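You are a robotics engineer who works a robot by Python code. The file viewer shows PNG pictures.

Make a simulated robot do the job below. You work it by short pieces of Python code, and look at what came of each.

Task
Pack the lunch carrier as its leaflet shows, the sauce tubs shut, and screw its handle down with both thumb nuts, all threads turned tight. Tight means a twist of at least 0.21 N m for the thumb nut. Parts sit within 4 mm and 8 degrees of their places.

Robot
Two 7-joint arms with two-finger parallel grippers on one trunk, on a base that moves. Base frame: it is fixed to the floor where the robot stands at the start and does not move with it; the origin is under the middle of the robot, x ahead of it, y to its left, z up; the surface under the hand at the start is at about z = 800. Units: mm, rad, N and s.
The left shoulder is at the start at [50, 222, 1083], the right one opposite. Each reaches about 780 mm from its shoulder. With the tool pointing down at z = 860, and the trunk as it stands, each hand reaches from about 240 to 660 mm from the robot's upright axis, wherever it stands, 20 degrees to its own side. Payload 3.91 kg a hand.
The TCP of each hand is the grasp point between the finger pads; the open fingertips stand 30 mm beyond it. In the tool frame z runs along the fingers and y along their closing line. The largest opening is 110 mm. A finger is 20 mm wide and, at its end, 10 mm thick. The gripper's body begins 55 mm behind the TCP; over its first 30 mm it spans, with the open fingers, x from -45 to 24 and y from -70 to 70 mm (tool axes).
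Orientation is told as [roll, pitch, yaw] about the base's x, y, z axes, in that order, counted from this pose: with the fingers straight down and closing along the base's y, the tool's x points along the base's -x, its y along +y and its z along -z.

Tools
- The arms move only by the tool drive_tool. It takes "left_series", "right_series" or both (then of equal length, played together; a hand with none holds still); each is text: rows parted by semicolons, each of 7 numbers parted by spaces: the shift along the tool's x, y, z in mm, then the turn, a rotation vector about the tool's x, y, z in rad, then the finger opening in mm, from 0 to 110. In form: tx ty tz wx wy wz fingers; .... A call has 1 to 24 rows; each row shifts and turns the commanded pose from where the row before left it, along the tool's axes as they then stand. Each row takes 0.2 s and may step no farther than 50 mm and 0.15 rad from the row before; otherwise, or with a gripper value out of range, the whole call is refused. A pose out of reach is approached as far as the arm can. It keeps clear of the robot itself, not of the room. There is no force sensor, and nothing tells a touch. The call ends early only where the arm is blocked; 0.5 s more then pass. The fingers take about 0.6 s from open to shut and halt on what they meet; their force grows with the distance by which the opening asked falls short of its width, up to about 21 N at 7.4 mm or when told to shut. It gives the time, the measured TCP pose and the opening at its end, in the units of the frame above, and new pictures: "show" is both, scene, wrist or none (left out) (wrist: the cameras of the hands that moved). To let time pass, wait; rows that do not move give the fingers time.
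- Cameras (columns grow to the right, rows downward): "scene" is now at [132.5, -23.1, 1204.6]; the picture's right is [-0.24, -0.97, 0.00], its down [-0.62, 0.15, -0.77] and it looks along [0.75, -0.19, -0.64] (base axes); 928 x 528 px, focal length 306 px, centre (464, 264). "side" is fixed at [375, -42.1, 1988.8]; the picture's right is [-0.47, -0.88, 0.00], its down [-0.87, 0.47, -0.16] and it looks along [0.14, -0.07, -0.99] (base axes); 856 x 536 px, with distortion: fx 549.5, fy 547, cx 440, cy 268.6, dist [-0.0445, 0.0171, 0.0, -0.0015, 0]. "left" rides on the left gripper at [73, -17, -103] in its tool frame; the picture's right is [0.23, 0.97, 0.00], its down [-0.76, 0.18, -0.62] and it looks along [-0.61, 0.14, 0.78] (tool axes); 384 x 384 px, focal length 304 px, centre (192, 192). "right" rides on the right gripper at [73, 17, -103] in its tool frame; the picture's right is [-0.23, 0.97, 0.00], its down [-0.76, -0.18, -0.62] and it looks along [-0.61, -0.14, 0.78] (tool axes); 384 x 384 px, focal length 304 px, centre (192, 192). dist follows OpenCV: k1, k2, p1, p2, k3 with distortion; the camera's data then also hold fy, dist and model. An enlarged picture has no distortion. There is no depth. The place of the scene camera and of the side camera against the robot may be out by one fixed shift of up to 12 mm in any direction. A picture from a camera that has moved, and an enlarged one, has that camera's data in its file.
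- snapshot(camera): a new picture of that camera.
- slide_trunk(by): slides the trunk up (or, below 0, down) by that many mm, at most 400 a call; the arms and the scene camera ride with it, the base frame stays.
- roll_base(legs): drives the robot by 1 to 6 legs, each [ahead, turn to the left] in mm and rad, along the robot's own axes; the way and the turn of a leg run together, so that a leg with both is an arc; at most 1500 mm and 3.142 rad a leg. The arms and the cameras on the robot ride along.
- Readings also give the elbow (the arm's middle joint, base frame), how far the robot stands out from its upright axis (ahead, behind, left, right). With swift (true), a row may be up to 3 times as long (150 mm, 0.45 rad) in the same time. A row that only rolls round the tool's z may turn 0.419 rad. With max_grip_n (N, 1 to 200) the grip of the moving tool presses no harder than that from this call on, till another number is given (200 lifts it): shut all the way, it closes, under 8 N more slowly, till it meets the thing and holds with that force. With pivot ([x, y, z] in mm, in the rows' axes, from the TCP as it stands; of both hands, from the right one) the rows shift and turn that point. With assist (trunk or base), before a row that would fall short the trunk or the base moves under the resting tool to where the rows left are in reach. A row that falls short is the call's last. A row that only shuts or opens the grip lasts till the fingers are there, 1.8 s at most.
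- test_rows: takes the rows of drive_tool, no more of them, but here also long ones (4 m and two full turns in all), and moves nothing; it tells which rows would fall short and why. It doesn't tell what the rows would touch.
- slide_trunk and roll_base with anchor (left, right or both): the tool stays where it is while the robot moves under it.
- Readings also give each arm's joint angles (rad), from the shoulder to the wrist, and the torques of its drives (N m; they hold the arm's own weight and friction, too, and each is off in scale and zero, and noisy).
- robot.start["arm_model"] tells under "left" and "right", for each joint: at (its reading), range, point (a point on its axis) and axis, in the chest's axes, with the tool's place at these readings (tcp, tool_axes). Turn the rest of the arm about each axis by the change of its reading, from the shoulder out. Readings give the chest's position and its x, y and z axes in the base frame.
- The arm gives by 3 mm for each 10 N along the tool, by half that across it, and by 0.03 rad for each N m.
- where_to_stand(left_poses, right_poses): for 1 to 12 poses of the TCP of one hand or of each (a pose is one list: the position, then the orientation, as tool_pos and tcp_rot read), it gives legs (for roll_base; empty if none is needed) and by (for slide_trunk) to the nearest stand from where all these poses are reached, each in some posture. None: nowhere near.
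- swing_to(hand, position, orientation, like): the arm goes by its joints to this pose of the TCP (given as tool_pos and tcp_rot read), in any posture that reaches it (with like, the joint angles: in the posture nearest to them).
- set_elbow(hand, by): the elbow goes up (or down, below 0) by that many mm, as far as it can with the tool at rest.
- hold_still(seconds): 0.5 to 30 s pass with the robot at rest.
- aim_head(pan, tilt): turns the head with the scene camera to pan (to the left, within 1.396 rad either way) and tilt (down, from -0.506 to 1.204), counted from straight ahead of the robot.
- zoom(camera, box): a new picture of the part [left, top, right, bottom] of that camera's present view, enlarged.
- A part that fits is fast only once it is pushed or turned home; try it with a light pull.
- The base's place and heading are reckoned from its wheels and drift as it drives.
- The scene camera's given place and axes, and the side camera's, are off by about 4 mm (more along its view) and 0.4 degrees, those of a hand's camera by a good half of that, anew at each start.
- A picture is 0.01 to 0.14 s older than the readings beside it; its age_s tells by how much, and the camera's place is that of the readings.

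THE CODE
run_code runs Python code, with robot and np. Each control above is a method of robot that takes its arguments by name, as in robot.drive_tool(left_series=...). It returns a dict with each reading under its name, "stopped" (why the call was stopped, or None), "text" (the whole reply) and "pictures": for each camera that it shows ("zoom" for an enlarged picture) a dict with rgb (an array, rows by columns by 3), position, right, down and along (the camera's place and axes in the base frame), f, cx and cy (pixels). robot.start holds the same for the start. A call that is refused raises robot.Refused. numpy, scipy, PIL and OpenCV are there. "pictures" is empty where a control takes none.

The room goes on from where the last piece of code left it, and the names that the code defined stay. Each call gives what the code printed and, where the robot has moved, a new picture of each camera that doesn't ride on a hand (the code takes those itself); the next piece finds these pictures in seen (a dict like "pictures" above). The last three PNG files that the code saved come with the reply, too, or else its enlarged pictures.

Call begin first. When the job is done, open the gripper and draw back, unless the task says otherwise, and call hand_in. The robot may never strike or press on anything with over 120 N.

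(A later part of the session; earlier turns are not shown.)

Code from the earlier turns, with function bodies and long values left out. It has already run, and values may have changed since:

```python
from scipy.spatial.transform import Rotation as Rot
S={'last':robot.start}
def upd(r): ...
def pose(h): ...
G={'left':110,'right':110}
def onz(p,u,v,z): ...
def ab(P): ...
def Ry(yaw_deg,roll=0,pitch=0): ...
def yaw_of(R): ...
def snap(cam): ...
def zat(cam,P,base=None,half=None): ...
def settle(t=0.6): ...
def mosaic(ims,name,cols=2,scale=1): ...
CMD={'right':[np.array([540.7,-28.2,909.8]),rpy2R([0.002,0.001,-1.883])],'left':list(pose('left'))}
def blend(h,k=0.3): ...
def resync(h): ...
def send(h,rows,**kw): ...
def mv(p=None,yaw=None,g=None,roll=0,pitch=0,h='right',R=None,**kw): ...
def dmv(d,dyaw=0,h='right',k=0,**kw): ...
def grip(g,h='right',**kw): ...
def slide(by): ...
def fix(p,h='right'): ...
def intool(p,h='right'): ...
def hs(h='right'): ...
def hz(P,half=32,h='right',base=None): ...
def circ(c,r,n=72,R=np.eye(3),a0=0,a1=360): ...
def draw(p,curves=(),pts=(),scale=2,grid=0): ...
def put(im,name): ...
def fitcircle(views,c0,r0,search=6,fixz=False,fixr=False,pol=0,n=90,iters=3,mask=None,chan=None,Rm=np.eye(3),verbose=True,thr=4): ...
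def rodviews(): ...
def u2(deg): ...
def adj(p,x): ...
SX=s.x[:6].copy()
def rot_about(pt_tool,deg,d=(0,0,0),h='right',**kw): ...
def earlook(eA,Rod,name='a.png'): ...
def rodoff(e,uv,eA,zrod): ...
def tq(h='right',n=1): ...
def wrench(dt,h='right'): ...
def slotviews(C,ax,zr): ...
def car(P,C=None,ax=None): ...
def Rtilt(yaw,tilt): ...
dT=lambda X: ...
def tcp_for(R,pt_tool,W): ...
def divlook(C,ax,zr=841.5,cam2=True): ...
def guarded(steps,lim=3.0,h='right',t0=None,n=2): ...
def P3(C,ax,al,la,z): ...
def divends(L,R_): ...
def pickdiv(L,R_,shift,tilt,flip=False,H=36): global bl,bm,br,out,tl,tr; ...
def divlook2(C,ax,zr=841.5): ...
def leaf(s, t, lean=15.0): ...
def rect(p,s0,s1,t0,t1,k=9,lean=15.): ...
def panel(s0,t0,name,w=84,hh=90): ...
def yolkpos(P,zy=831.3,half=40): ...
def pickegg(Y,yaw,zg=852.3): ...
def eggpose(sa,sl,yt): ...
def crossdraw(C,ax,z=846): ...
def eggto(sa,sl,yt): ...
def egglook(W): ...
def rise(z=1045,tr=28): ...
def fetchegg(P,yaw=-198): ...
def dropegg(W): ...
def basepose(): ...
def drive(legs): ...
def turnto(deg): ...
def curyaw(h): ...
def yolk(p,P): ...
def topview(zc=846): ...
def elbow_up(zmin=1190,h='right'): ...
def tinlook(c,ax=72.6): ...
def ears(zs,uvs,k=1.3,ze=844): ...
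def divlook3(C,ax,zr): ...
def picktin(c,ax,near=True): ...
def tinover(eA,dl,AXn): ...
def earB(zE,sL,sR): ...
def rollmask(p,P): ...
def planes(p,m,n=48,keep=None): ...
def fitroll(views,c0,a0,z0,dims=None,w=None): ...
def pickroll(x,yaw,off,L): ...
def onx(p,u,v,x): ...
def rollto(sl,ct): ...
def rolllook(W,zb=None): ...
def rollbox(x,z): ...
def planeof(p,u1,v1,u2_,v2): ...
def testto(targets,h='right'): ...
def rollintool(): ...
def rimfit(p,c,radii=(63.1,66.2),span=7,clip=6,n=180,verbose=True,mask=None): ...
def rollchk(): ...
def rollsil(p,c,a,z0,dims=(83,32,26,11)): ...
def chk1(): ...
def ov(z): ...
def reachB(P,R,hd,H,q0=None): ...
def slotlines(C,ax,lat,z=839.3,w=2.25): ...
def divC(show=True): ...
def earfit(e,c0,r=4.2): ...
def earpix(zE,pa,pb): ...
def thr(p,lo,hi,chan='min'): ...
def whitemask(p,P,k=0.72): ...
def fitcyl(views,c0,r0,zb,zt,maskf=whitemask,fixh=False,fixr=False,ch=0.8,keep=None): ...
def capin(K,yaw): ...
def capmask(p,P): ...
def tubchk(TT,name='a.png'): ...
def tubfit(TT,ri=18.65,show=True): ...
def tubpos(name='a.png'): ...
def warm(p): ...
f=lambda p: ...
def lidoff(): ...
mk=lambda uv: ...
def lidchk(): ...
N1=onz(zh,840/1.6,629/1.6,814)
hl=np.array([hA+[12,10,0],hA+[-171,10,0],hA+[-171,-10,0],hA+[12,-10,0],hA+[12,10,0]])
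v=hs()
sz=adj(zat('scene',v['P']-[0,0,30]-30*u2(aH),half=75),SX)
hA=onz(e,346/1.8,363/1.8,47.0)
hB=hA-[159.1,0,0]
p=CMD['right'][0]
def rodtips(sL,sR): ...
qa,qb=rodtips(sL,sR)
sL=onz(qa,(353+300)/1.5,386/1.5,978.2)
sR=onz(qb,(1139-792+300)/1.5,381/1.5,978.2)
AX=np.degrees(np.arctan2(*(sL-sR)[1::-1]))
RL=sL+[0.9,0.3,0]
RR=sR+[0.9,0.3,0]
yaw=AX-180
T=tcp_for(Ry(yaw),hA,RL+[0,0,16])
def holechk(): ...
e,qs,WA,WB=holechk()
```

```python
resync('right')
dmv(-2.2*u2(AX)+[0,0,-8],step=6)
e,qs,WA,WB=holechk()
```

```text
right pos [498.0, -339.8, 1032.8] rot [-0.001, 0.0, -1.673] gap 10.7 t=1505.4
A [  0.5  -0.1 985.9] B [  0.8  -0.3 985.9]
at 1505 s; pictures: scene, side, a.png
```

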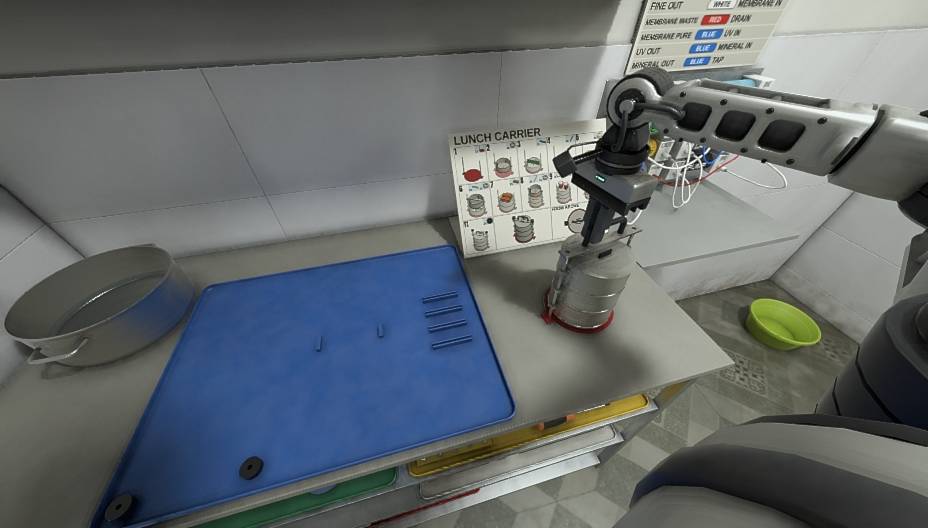

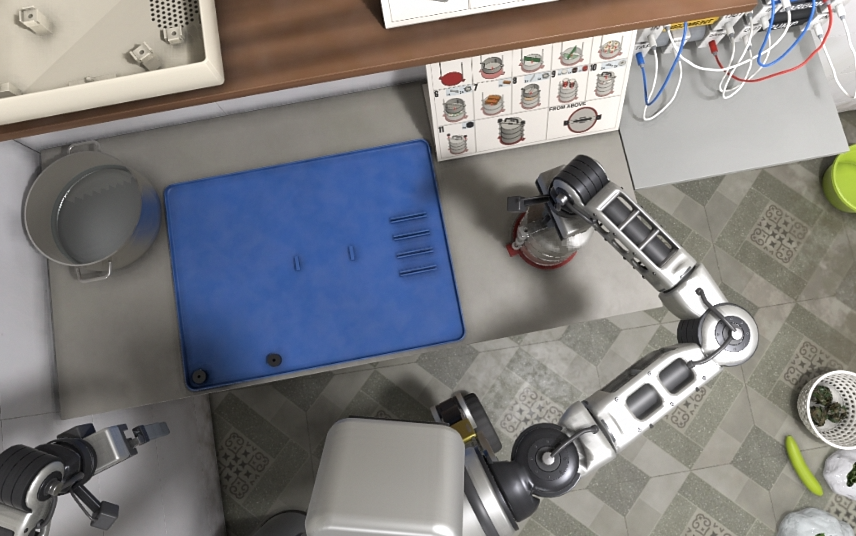

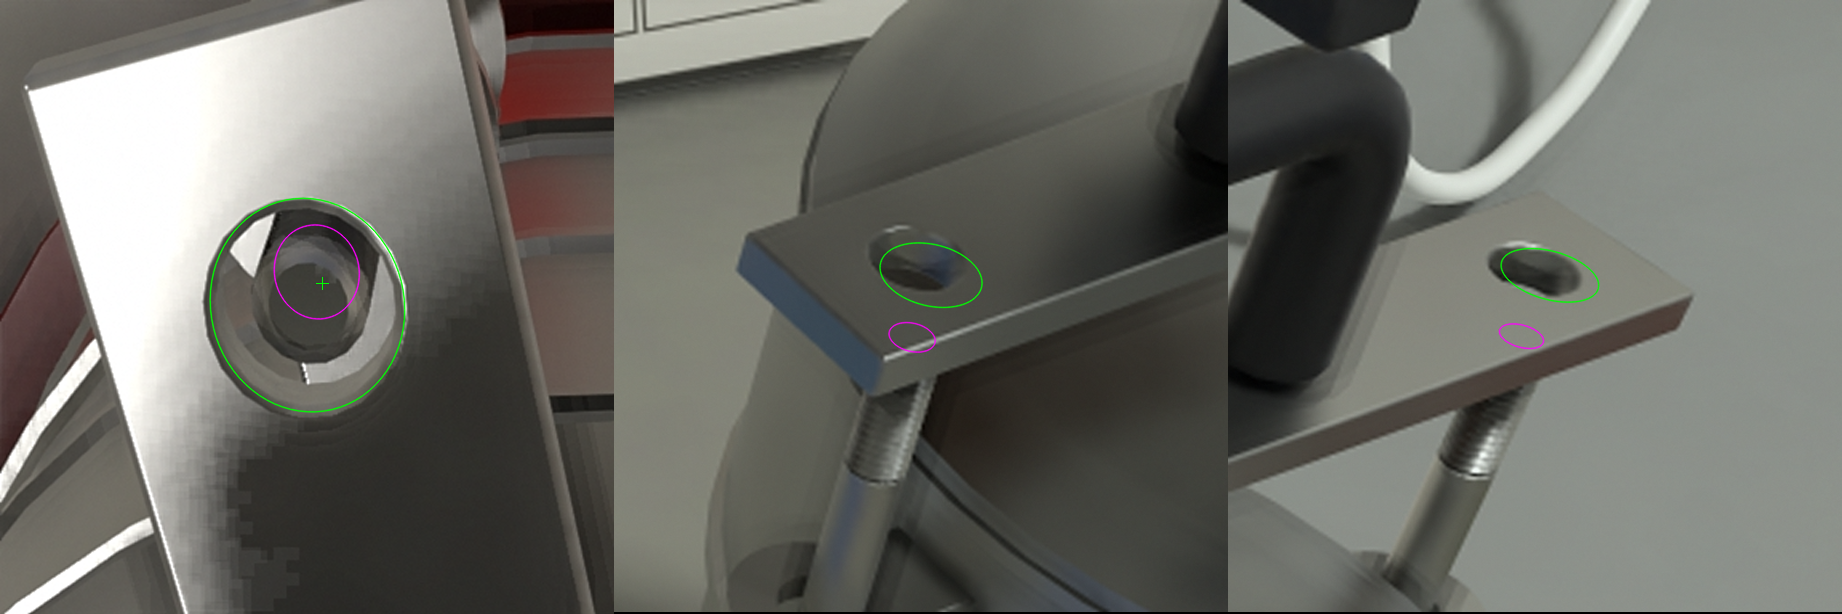

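```python
d=(onz(e,310/1.6,304/1.6,978.2)-WA)*[1,1,0]; print(d,car(d,np.zeros(3),AX))
dmv(0.8*d,step=6)
e,qs,WA,WB=holechk()
```

```text
[-0.8 -1.2 -0. ] [-1.3 -0.7 -0. ]
right pos [499.7, -339.2, 1032.0] rot [-0.001, 0.0, -1.673] gap 10.7 t=1506.3
A [  0.7   0.9 985.6] B [  0.9   0.7 985.6]
at 1506 s; pictures: scene, side, a.png
```

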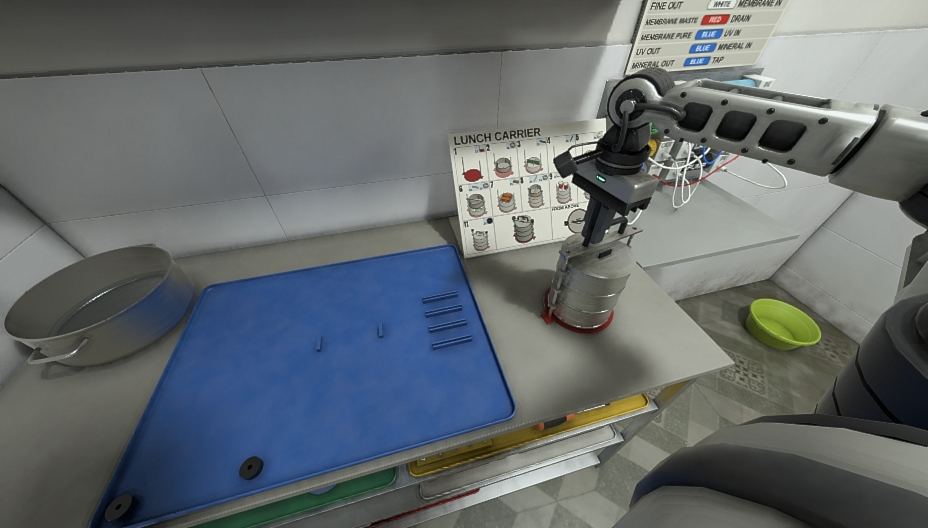

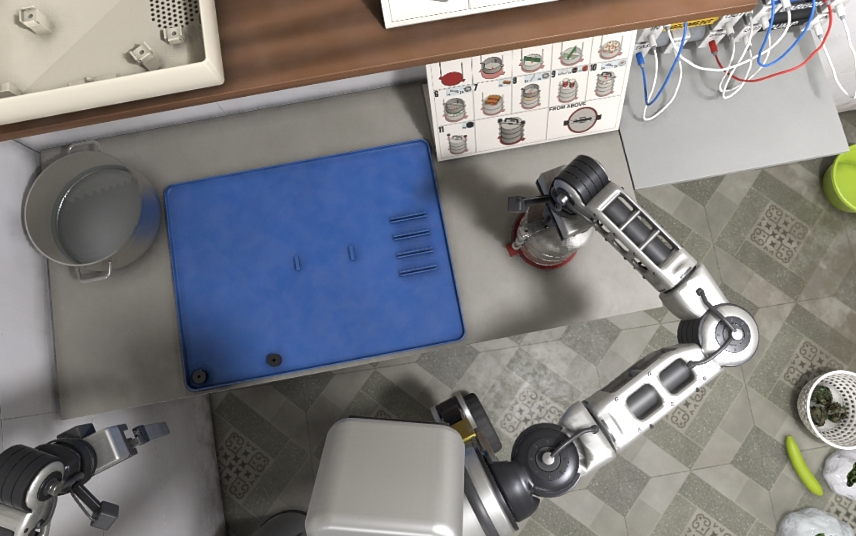

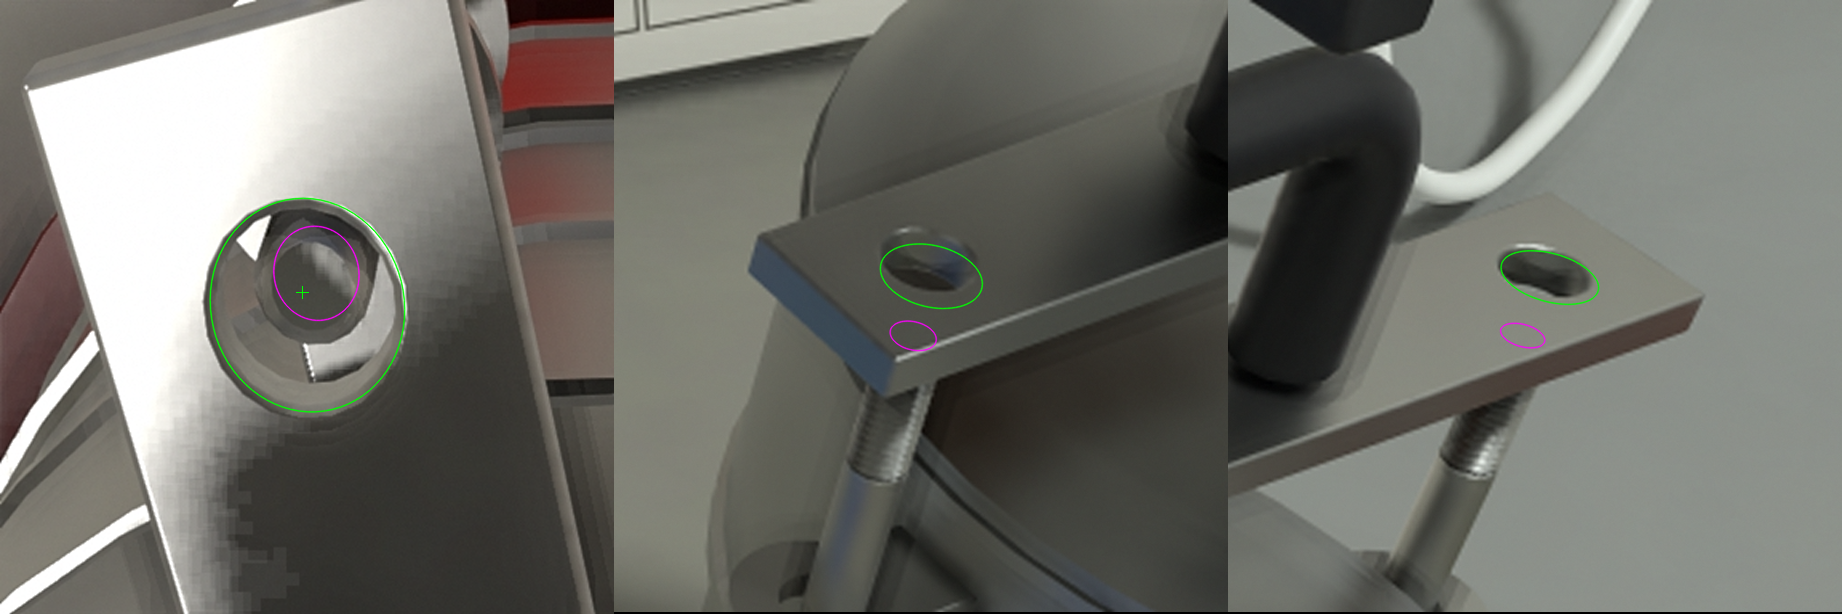

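```python
tot,hit,t0=guarded([3,1.5,1.5,2,3,2,2,3,2,1,1,1,1,1],lim=4.0)
v=hs(); print(v['P']+v['R']@hA)
sb=adj(snap('scene'),SX); sz=adj(zat('scene',(sL+sR)/2-[0,0,5],sb,half=75),SX); put(draw(sz,scale=1.5),'a.png')
```

```text
down 3.0 z 1029.6 F [-0.1 -0.   1.3]
  down 4.5 z 1028.4 F [ 0.8  0.1 -0.4]
  down 6.0 z 1027.3 F [ 0.1 -0.3  0.5]
  down 8.0 z 1026.0 F [ 0.5 -0.3 -0.2]
  down 11.0 z 1022.7 F [ 0.2 -0.7  0. ]
  down 13.0 z 1019.3 F [ 0.5 -0.  -0.5]
  down 15.0 z 1017.3 F [ 0.5 -0.5 -0.1]
  down 18.0 z 1015.8 F [-0.  -0.3  0. ]
  down 20.0 z 1013.8 F [-0.1 -0.6  0.5]
  down 21.0 z 1010.9 F [-0.1 -0.3  0.4]
  down 22.0 z 1012.5 F [ 0.4 -0.2 -0.1]
  down 23.0 z 1010.4 F [ 0.1 -0.7  0.3]
  down 24.0 z 1009.1 F [-0.1 -0.3  1.2]
  down 25.0 z 1008.6 F [ 0.1 -0.1  2.6]
[ 503.1 -294.4  961.6]
at 1531 s; pictures: scene, side, a.png
```

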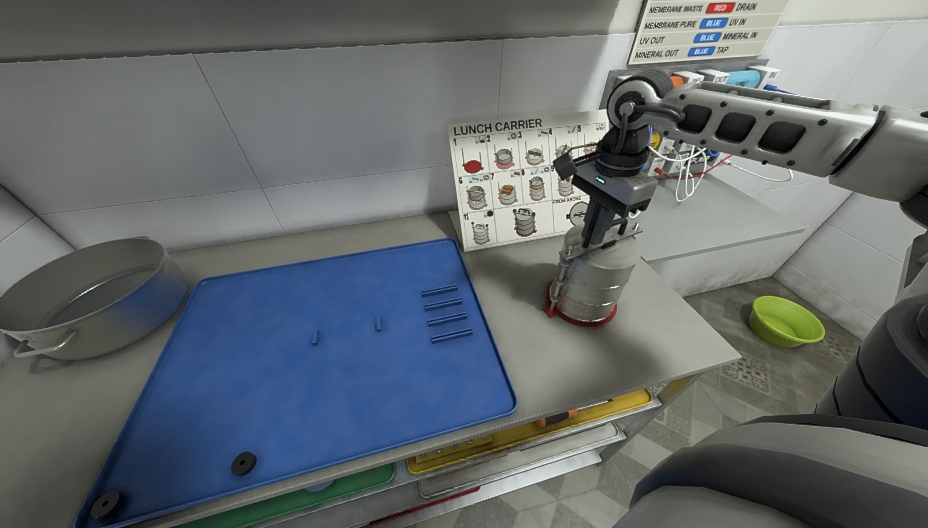

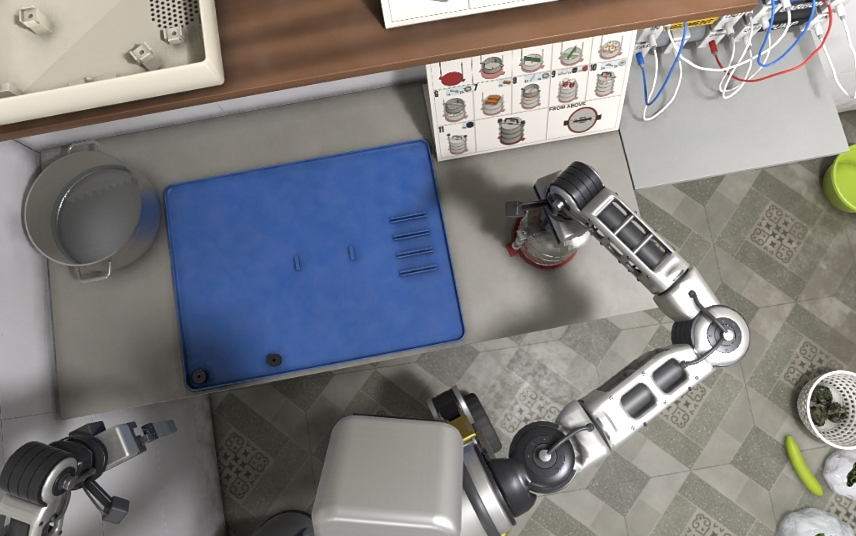

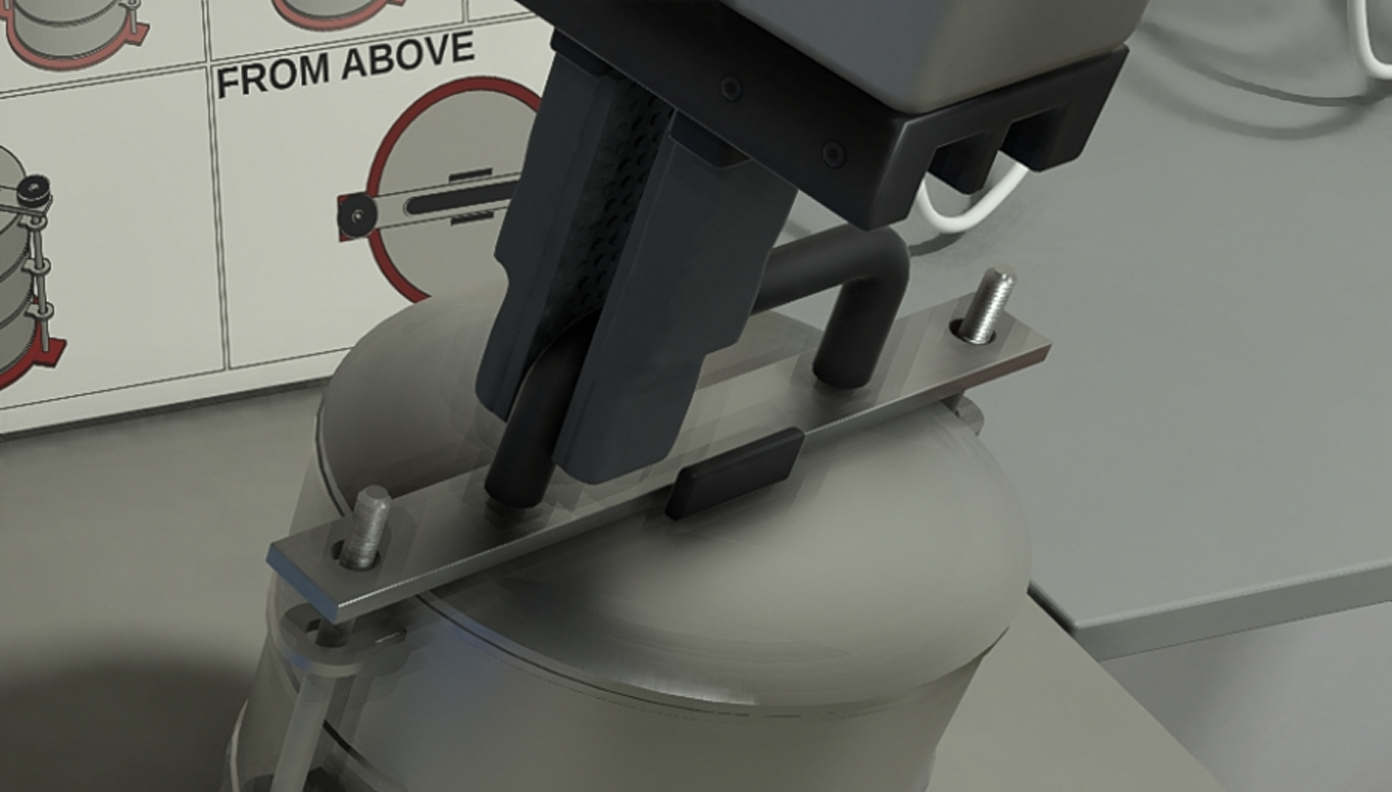

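```python
slide(1.0); grip(30); slide(24)
p=CMD['right'][0]; mv([p[0],p[1],1080],step=20,quiet=True)
mv(P3((RL+RR)/2,AX,38,-17,1085),AX-180,g=100,step=20)
v=hs(); za_=hz(RL-[0,0,7],32,base=v); zb_=hz(RR-[0,0,7],32,base=v)
sb=adj(snap('scene'),SX); sz=adj(zat('scene',(sL+sR)/2-[0,0,5],sb,half=75),SX); put(draw(sz,scale=1.5),'b.png')
mosaic([draw(v,scale=1.6),draw(za_,pts=[RL],scale=1.6),draw(zb_,pts=[RR],scale=1.6)],'a.png',3)
```

```text
gap 30.5
right pos [481.9, -333.2, 1085.9] rot [0.003, 0.002, -1.67] gap 100.0 t=1538.1
at 1538 s; pictures: scene, side, b.png, a.png
```

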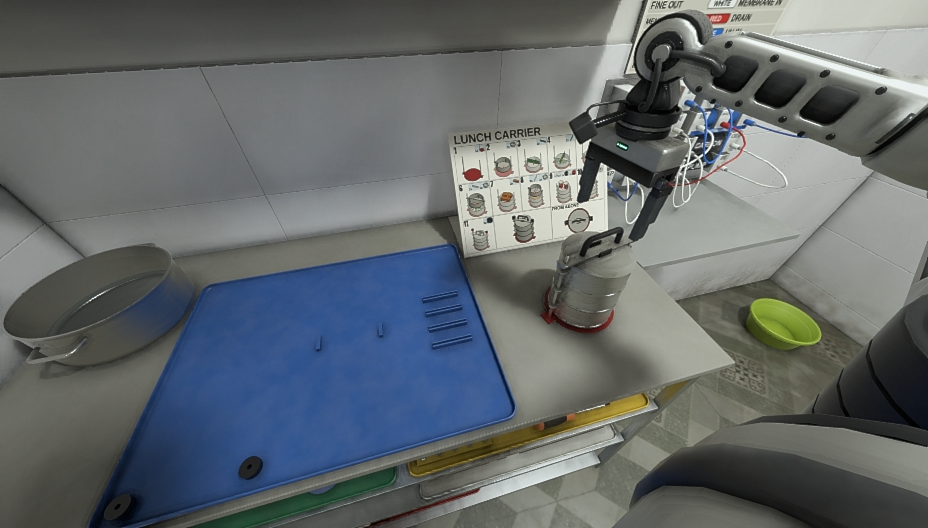

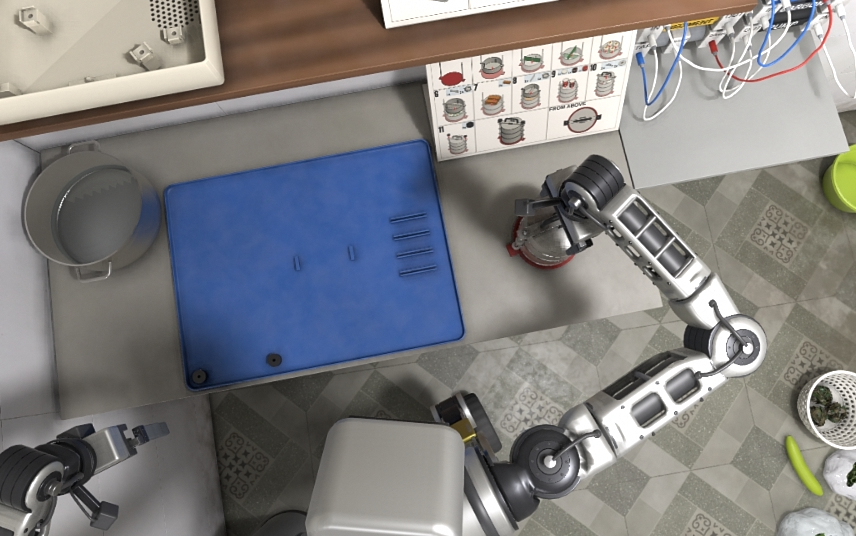

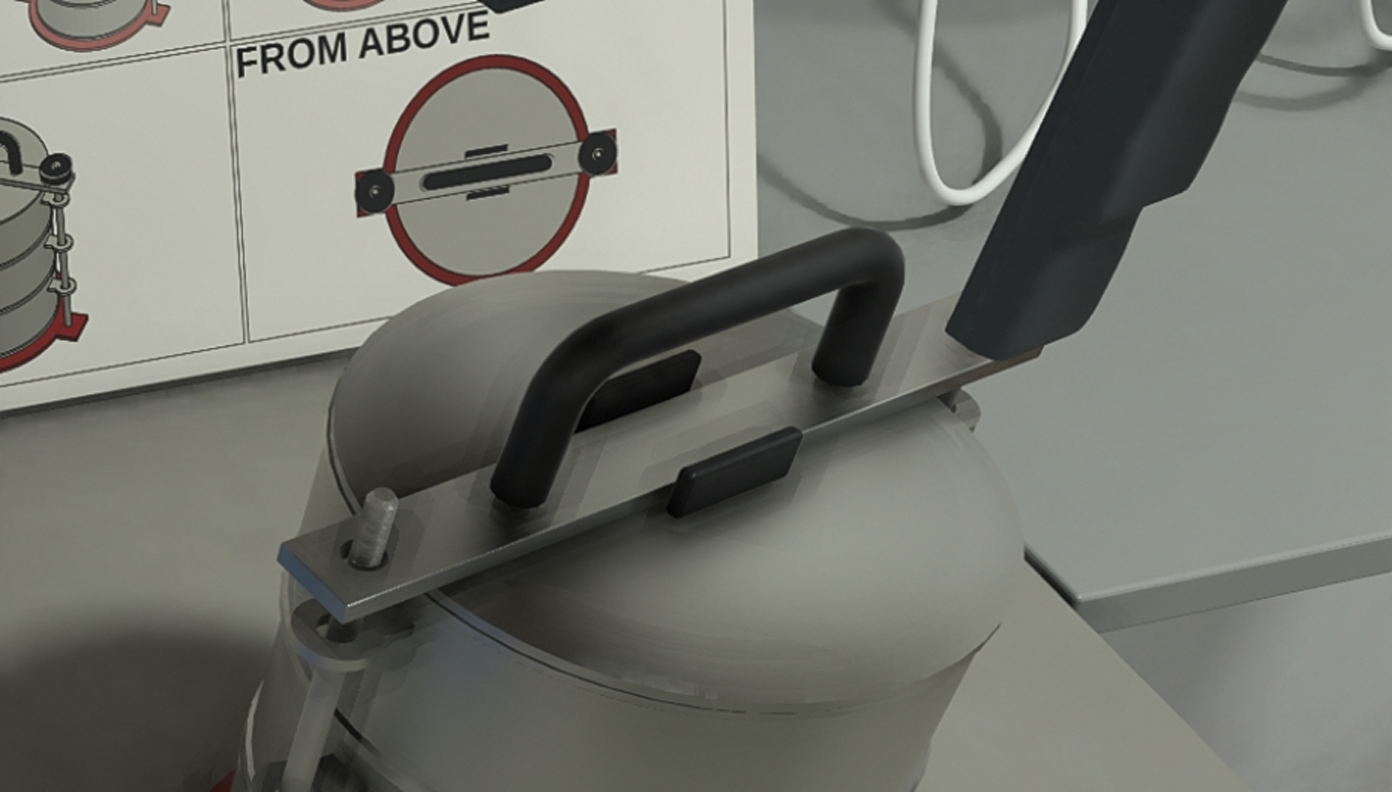

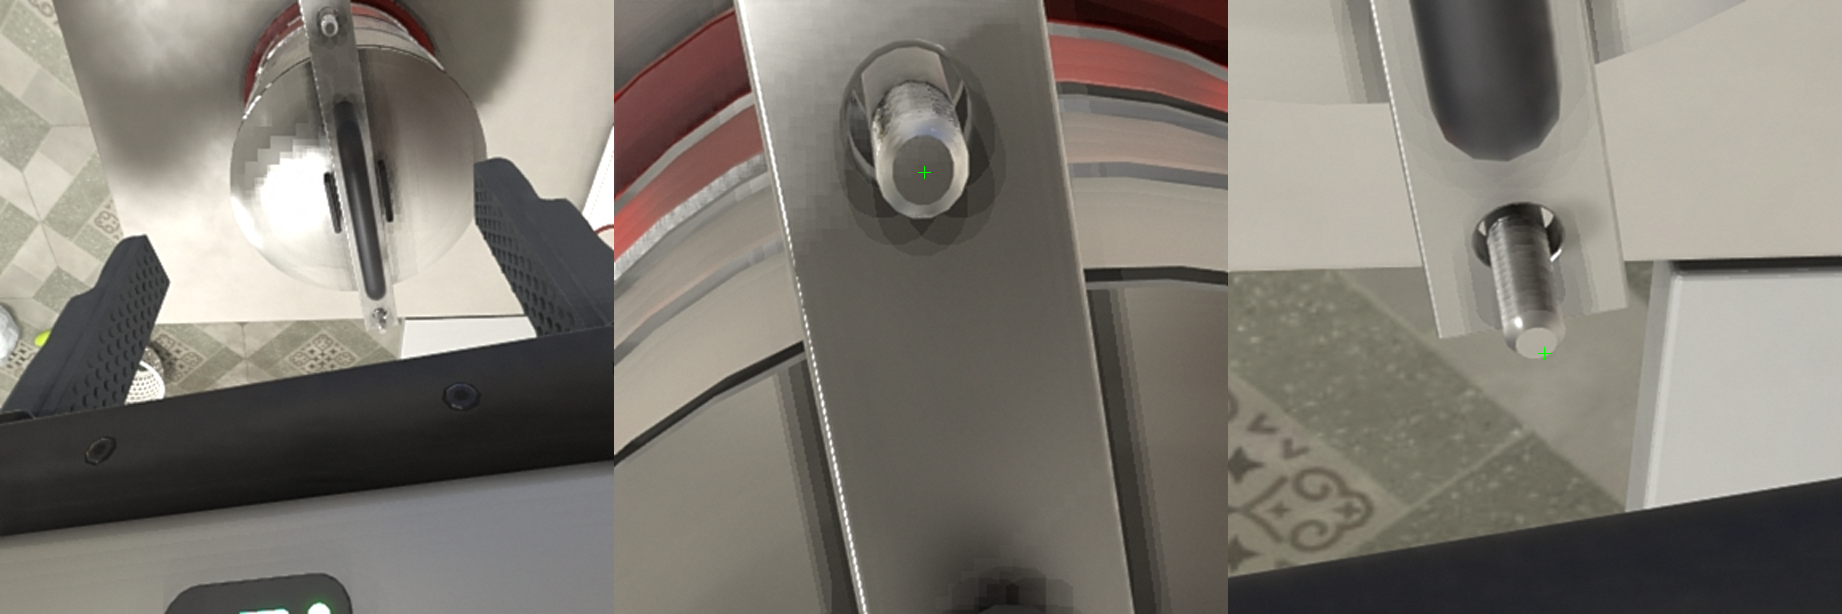

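```python
hL=onz(za_,(923-614)/1.6,172/1.6,978.2); hR=onz(zb_,(1535-1228)/1.6,343/1.6,978.2); print(hL,hR,np.linalg.norm(hL-hR))
slide(-15)
mv([540,-130,1080],-107,g=50,step=30,quiet=True); elbow_up()
turnto(43); resync('right')
r=upd(robot.aim_head(pan=-0.55,tilt=0.8)); settle(0.5)
mv([N1[0]+5,N1[1]+15,900],-107,step=25); resync('right')
v=hs(); na=hz(N1,45,base=v)
mv([N1[0]+20,N1[1]+60,885],-107,step=25)
v=hs(); nb=hz(N1,45,base=v); ns=adj(zat('scene',N1,half=20),SX)
mosaic([draw(na,[circ(N1,16)],scale=1.5),draw(nb,[circ(N1,16)],scale=1.5),draw(ns,[circ(N1,16)],scale=1.09)[:,218:794]],'a.png',3)
```

```text
[ 503.5 -295.   978.2] [ 487.  -452.   978.2] 157.8832251997141
base [136.7 120.3   0. ] 42.97 right pos [599.4, 217.2, 1081.5] rot [0.0, -0.001, -1.103] gap 50.2 t=1545.4 [619.5, -63.8, 1200.8]
right pos [534.5, 285.4, 901.0] rot [0.003, 0.0, -1.867] gap 50.2 t=1550.7
right pos [546.0, 336.5, 881.4] rot [0.003, 0.0, -1.867] gap 50.2 t=1552.7
at 1553 s; pictures: scene, side, a.png
```

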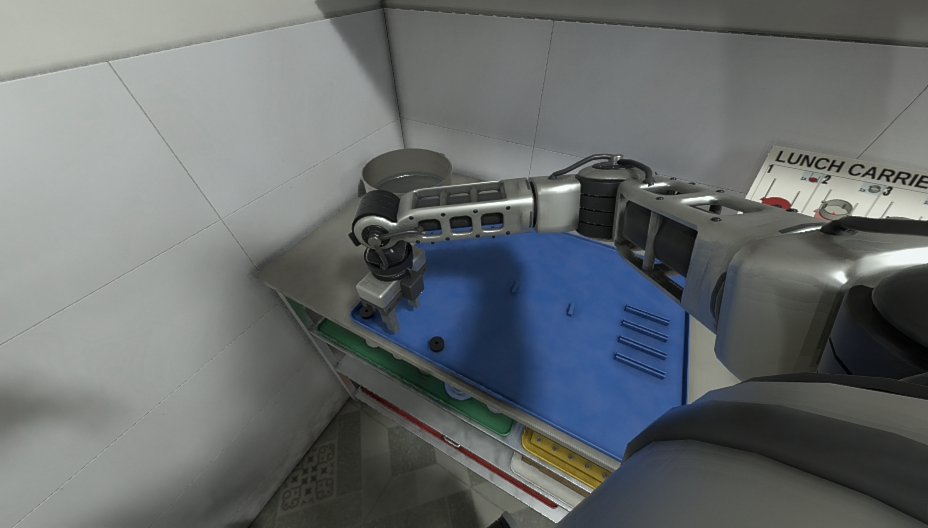

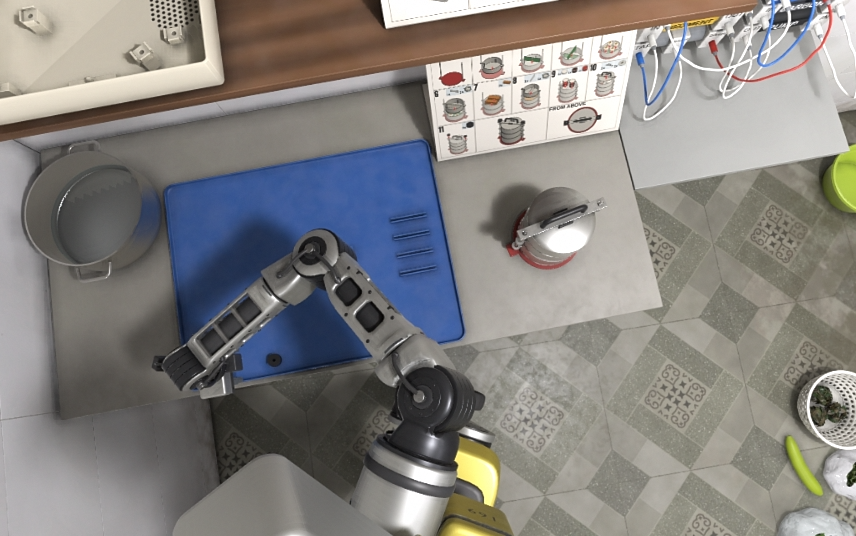

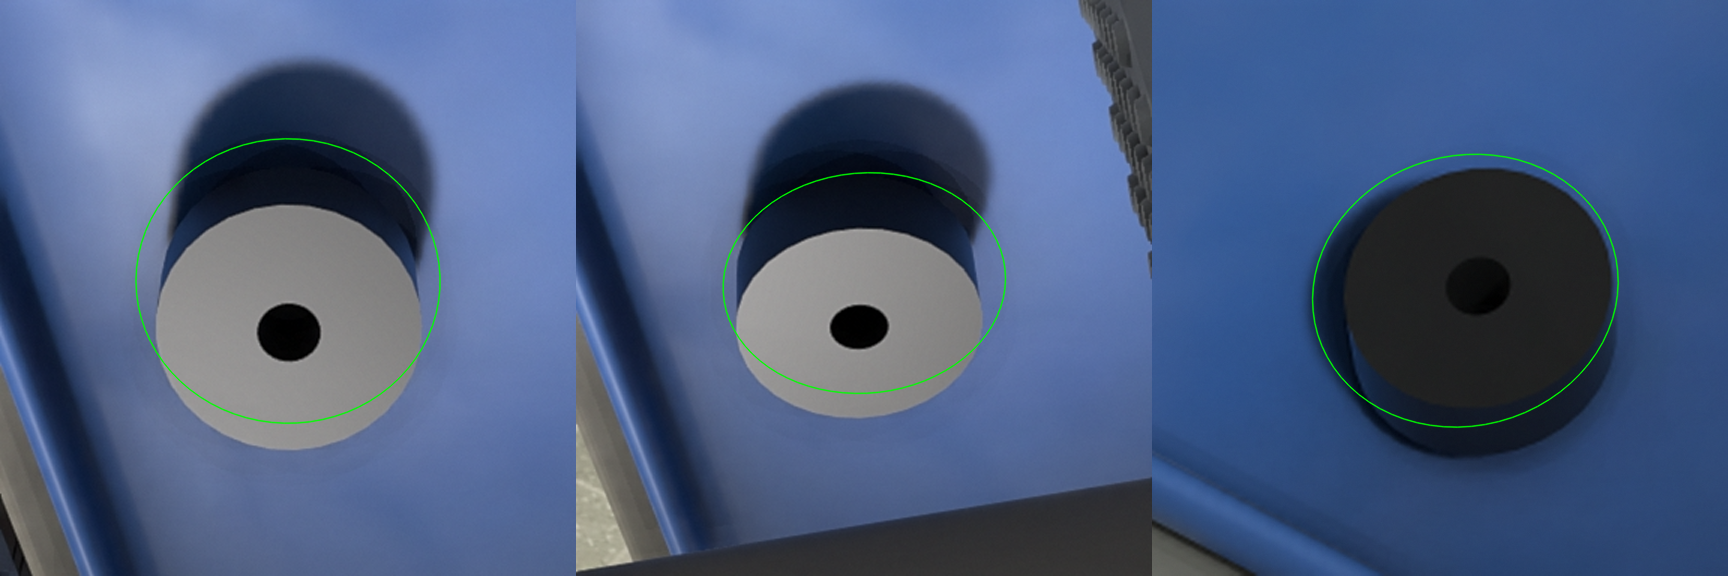

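```python
c0=onz(na,289/1.5,332/1.5,814)
xo=fitcircle([warm(na),warm(nb)],c0,14,search=8,pol=-1,iters=5)
xh=fitcircle([na,nb],xo[:3],3.4,search=6,pol=1,iters=4)
for z_ in (812,813,814,815): print(z_,onz(na,289/1.5,332/1.5,z_),onz(nb,(859-576)/1.5,327/1.5,z_),onz(ns,(1478-1152+218)/1.09,286/1.09,z_))
c=np.array([xh[0],xh[1],0])
mosaic([draw(p_,[circ(xo[:3],xo[3]),circ([xo[0],xo[1],802],xo[3])],scale=2) for p_ in (na,nb)],'a.png')
print([ab(onz(na,u/1.5,v_/1.5,806)) for u,v_ in ((35,300),(110,540))],ab(xo[:3]))
```

```text
circle [524.99, 271.06, 815.39, 14.19] n [90, 42] med res 0.27
circle [525.02, 271.06, 815.47, 3.33] n [90, 45] med res 0.23
812 [524.2 269.7 812. ] [523.3 268.6 812. ] [528.7 274.2 812. ]
813 [524.5 270.1 813. ] [523.6 269.4 813. ] [528.2 273.9 813. ]
814 [524.7 270.5 814. ] [524.  270.1 814. ] [527.7 273.7 814. ]
815 [525.  270.9 815. ] [524.3 270.9 815. ] [527.1 273.5 815. ]
[array([388.1, 425.2, 806. ]), array([387.9, 393.6, 806. ])] [415.5 420.  815.4]
at 1553 s; pictures: a.png
```

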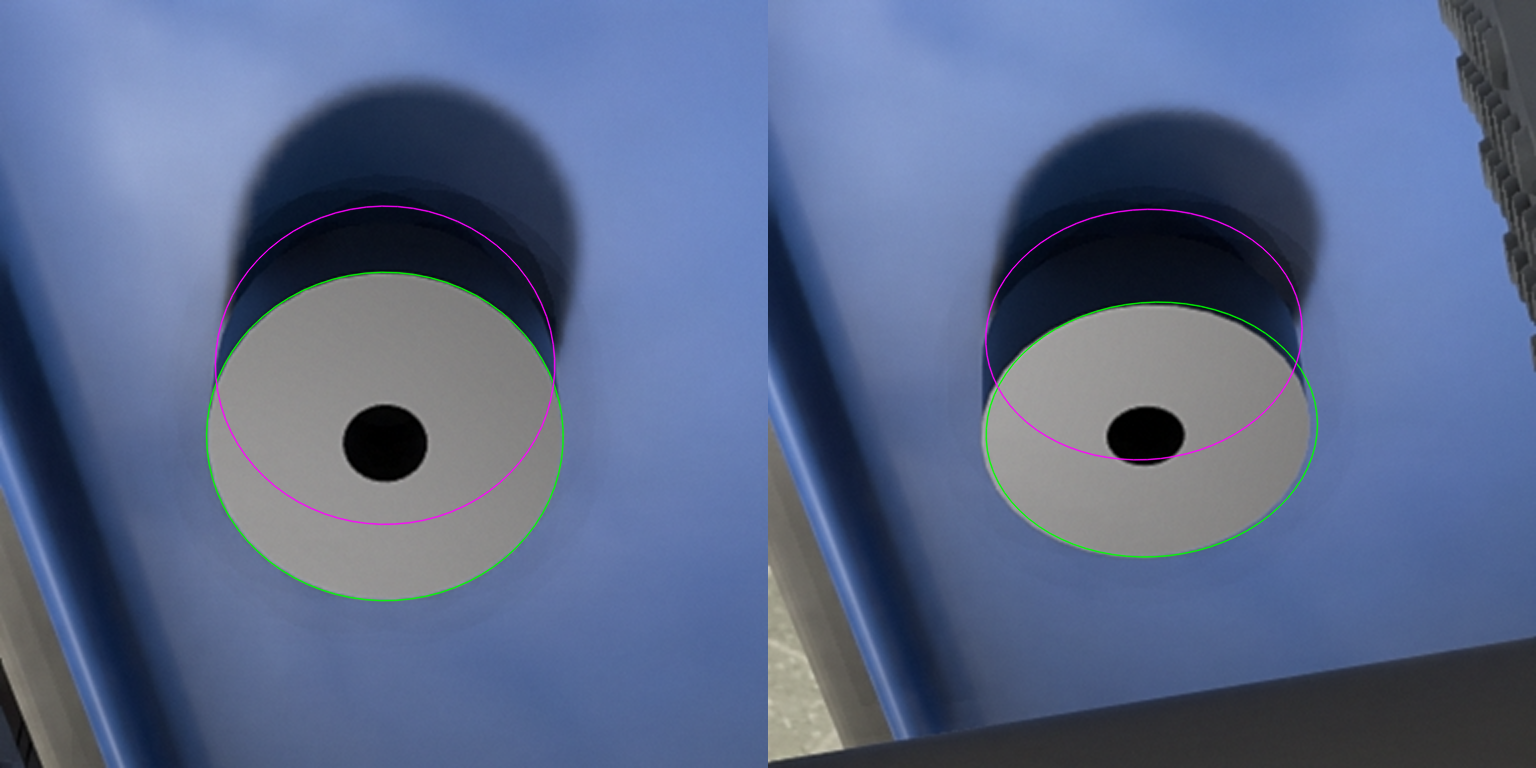

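```python
N1=np.array([524.6,270.4,813.5])
mv([N1[0],N1[1],885],-198,g=40,step=25,quiet=True); resync('right'); mv([N1[0],N1[1],862],-198,step=12)
def nuthole(c_tool,r=3.4,search=14,show=None):
    v=hs(); z=intool(hz(v['P']+v['R']@c_tool,32,base=v))
    a=z['rgb'].astype(np.float32).mean(2); q=dict(z); q['rgb']=np.dstack([np.log(a+6)*50]*3)
    c=rimfit(q,c_tool,radii=(r,),span=3,verbose=False,clip=10)
    x=fitcircle([q],c,r,search=5,fixz=True,pol=1,verbose=False)
    return x,z,v
def rollz(deg,step=0.2,g=None,h='right',wait=0.5,**kw):
    """pure roll about the tool's z; deg>0 is clockwise seen from above"""
    n=int(np.ceil(abs(np.radians(deg))/step)); g=G[h] if g is None else g; G[h]=g
    r=send(h,[[0,0,0,0,0,np.radians(deg)/n,g]]*n,**kw)
    if not S['bad']: CMD[h][1]=CMD[h][1]@Rot.from_euler('z',deg,degrees=True).as_matrix()
    if wait: settle(wait)
    return r
obs=[]
for k,dg in enumerate((0,-90,-80,170)):
    if dg: rollz(dg,step=0.3)
    zt=pose('right')[0][2]-813.5
    x,z,v=nuthole(np.array([0,0,zt])); obs.append((x,yaw_of(v['R']),z)); print(x,round(yaw_of(v['R']),1),v['P'],S['last']['right_joint angles'],S['last']['right_joint torques'][6])
mosaic([draw(o[2],[circ(o[0][:3],o[0][3])],scale=1.2) for o in obs],'a.png',4)
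```

```text
right pos [525.6, 269.2, 862.2] rot [0.0, -0.001, 2.828] gap 39.9 t=1557.9
[ 0.7 -2.2 48.7  4.3] 162.0 [526.5 268.1 862.3] [0.946, 0.724, -1.34, 1.876, -2.066, 1.518, 2.173] -0.23
[-0.2 -3.3 48.4  3.4] -108.2 [526.3 269.5 861.9] [1.11, 0.74, -1.539, 1.873, -1.981, 1.408, 0.66] -0.19
[ 0.8  0.7 47.7  3.4] -28.2 [526.7 269.4 861.5] [1.213, 0.737, -1.67, 1.873, -1.934, 1.332, -0.705] -0.18
[-3.9 -1.5 47.8  3.2] 162.0 [526.7 268.7 860.9] [0.93, 0.721, -1.325, 1.873, -2.079, 1.524, 2.169] -0.27
at 1565 s; pictures: scene, side, a.png
```

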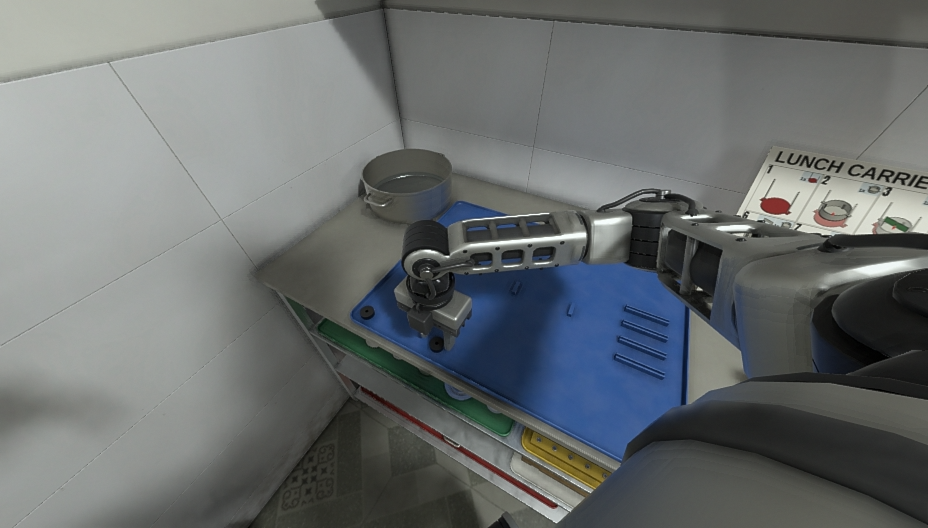

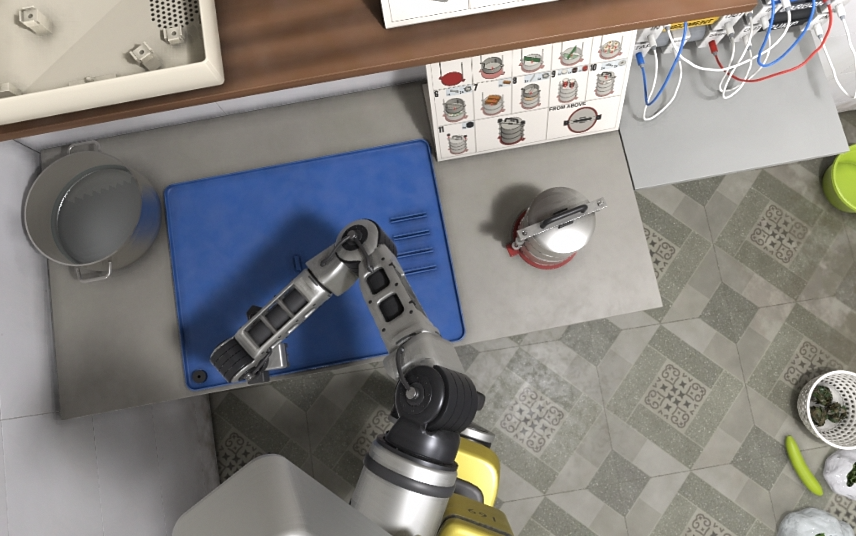

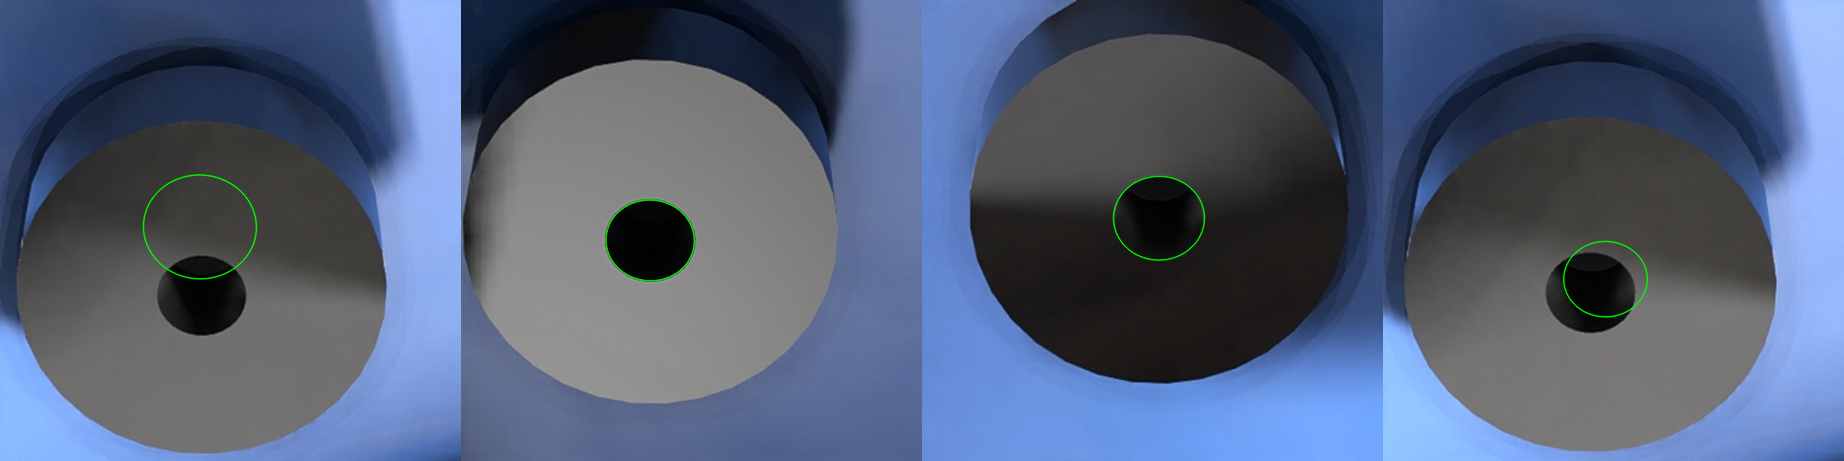

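```python
px=[(202,295),(650-461,240),(1159-922,218),(1590-1383,292)]
zt=np.mean([o[0][2] for o in obs]); A_=[];b_=[]
for o,p_ in zip(obs,px):
    P_=onz(o[2],p_[0]/1.2,p_[1]/1.2,zt); x=fitcircle([warm(o[2])],P_,14.2,search=8,fixz=True,pol=-1); print(P_)
    Rk=Ry(o[1]).T[:2,:2]; A_.append(np.c_[np.eye(2),Rk]); b_.append(P_[:2])
sol,res,_,_=np.linalg.lstsq(np.vstack(A_),np.concatenate(b_),rcond=None); print('axis in tool',sol[:2],'nut - axis in base',sol[2:],np.vstack(A_)@sol-np.concatenate(b_),zt)
```

```text
circle [-4.63, -3.34, 48.15, 14.27] n [90] med res 0.33
[-4.5 -3.3 48.2]
circle [-0.02, -3.25, 48.15, 14.34] n [84] med res 0.17
[ 0.  -3.2 48.1]
circle [0.81, 0.73, 48.15, 14.27] n [88] med res 0.29
[ 0.7  0.7 48.2]
circle [-4.98, -2.96, 48.15, 14.36] n [90] med res 0.35
[-4.9 -3.  48.2]
axis in tool [-2.2 -0.9] nut - axis in base [-1.7  2.8] [-0.1  0.2 -0.  -0.2 -0.1  0.1  0.2 -0.1] 48.150000000000006
at 1565 s; pictures: none, as the robot has not moved
```

```python
resync('right')
dmv([-1.2,2.0,-8],g=0,step=8)
z0=pose('right')[0][2]
tot,hit,t0=guarded([z0-850.5,1,1,1,1,1,1,1,1],lim=2.0)
sz=adj(zat('scene',N1,half=20),SX); put(draw(sz,scale=1.2),'a.png')
slide(tot+4)
```

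```text
right pos [524.9, 272.9, 852.7] rot [0.0, 0.002, 2.829] gap 0.3 t=1566.7
  down 2.2 z 851.1 F [0.3 0.  0.5]
  down 3.2 z 850.5 F [-0.1 -0.6  1. ]
  down 4.2 z 848.2 F [ 0.1 -1.2  1.1]
  down 5.2 z 848.2 F [-0.  -0.9  3.1]
at 1576 s; pictures: scene, side, a.png
```

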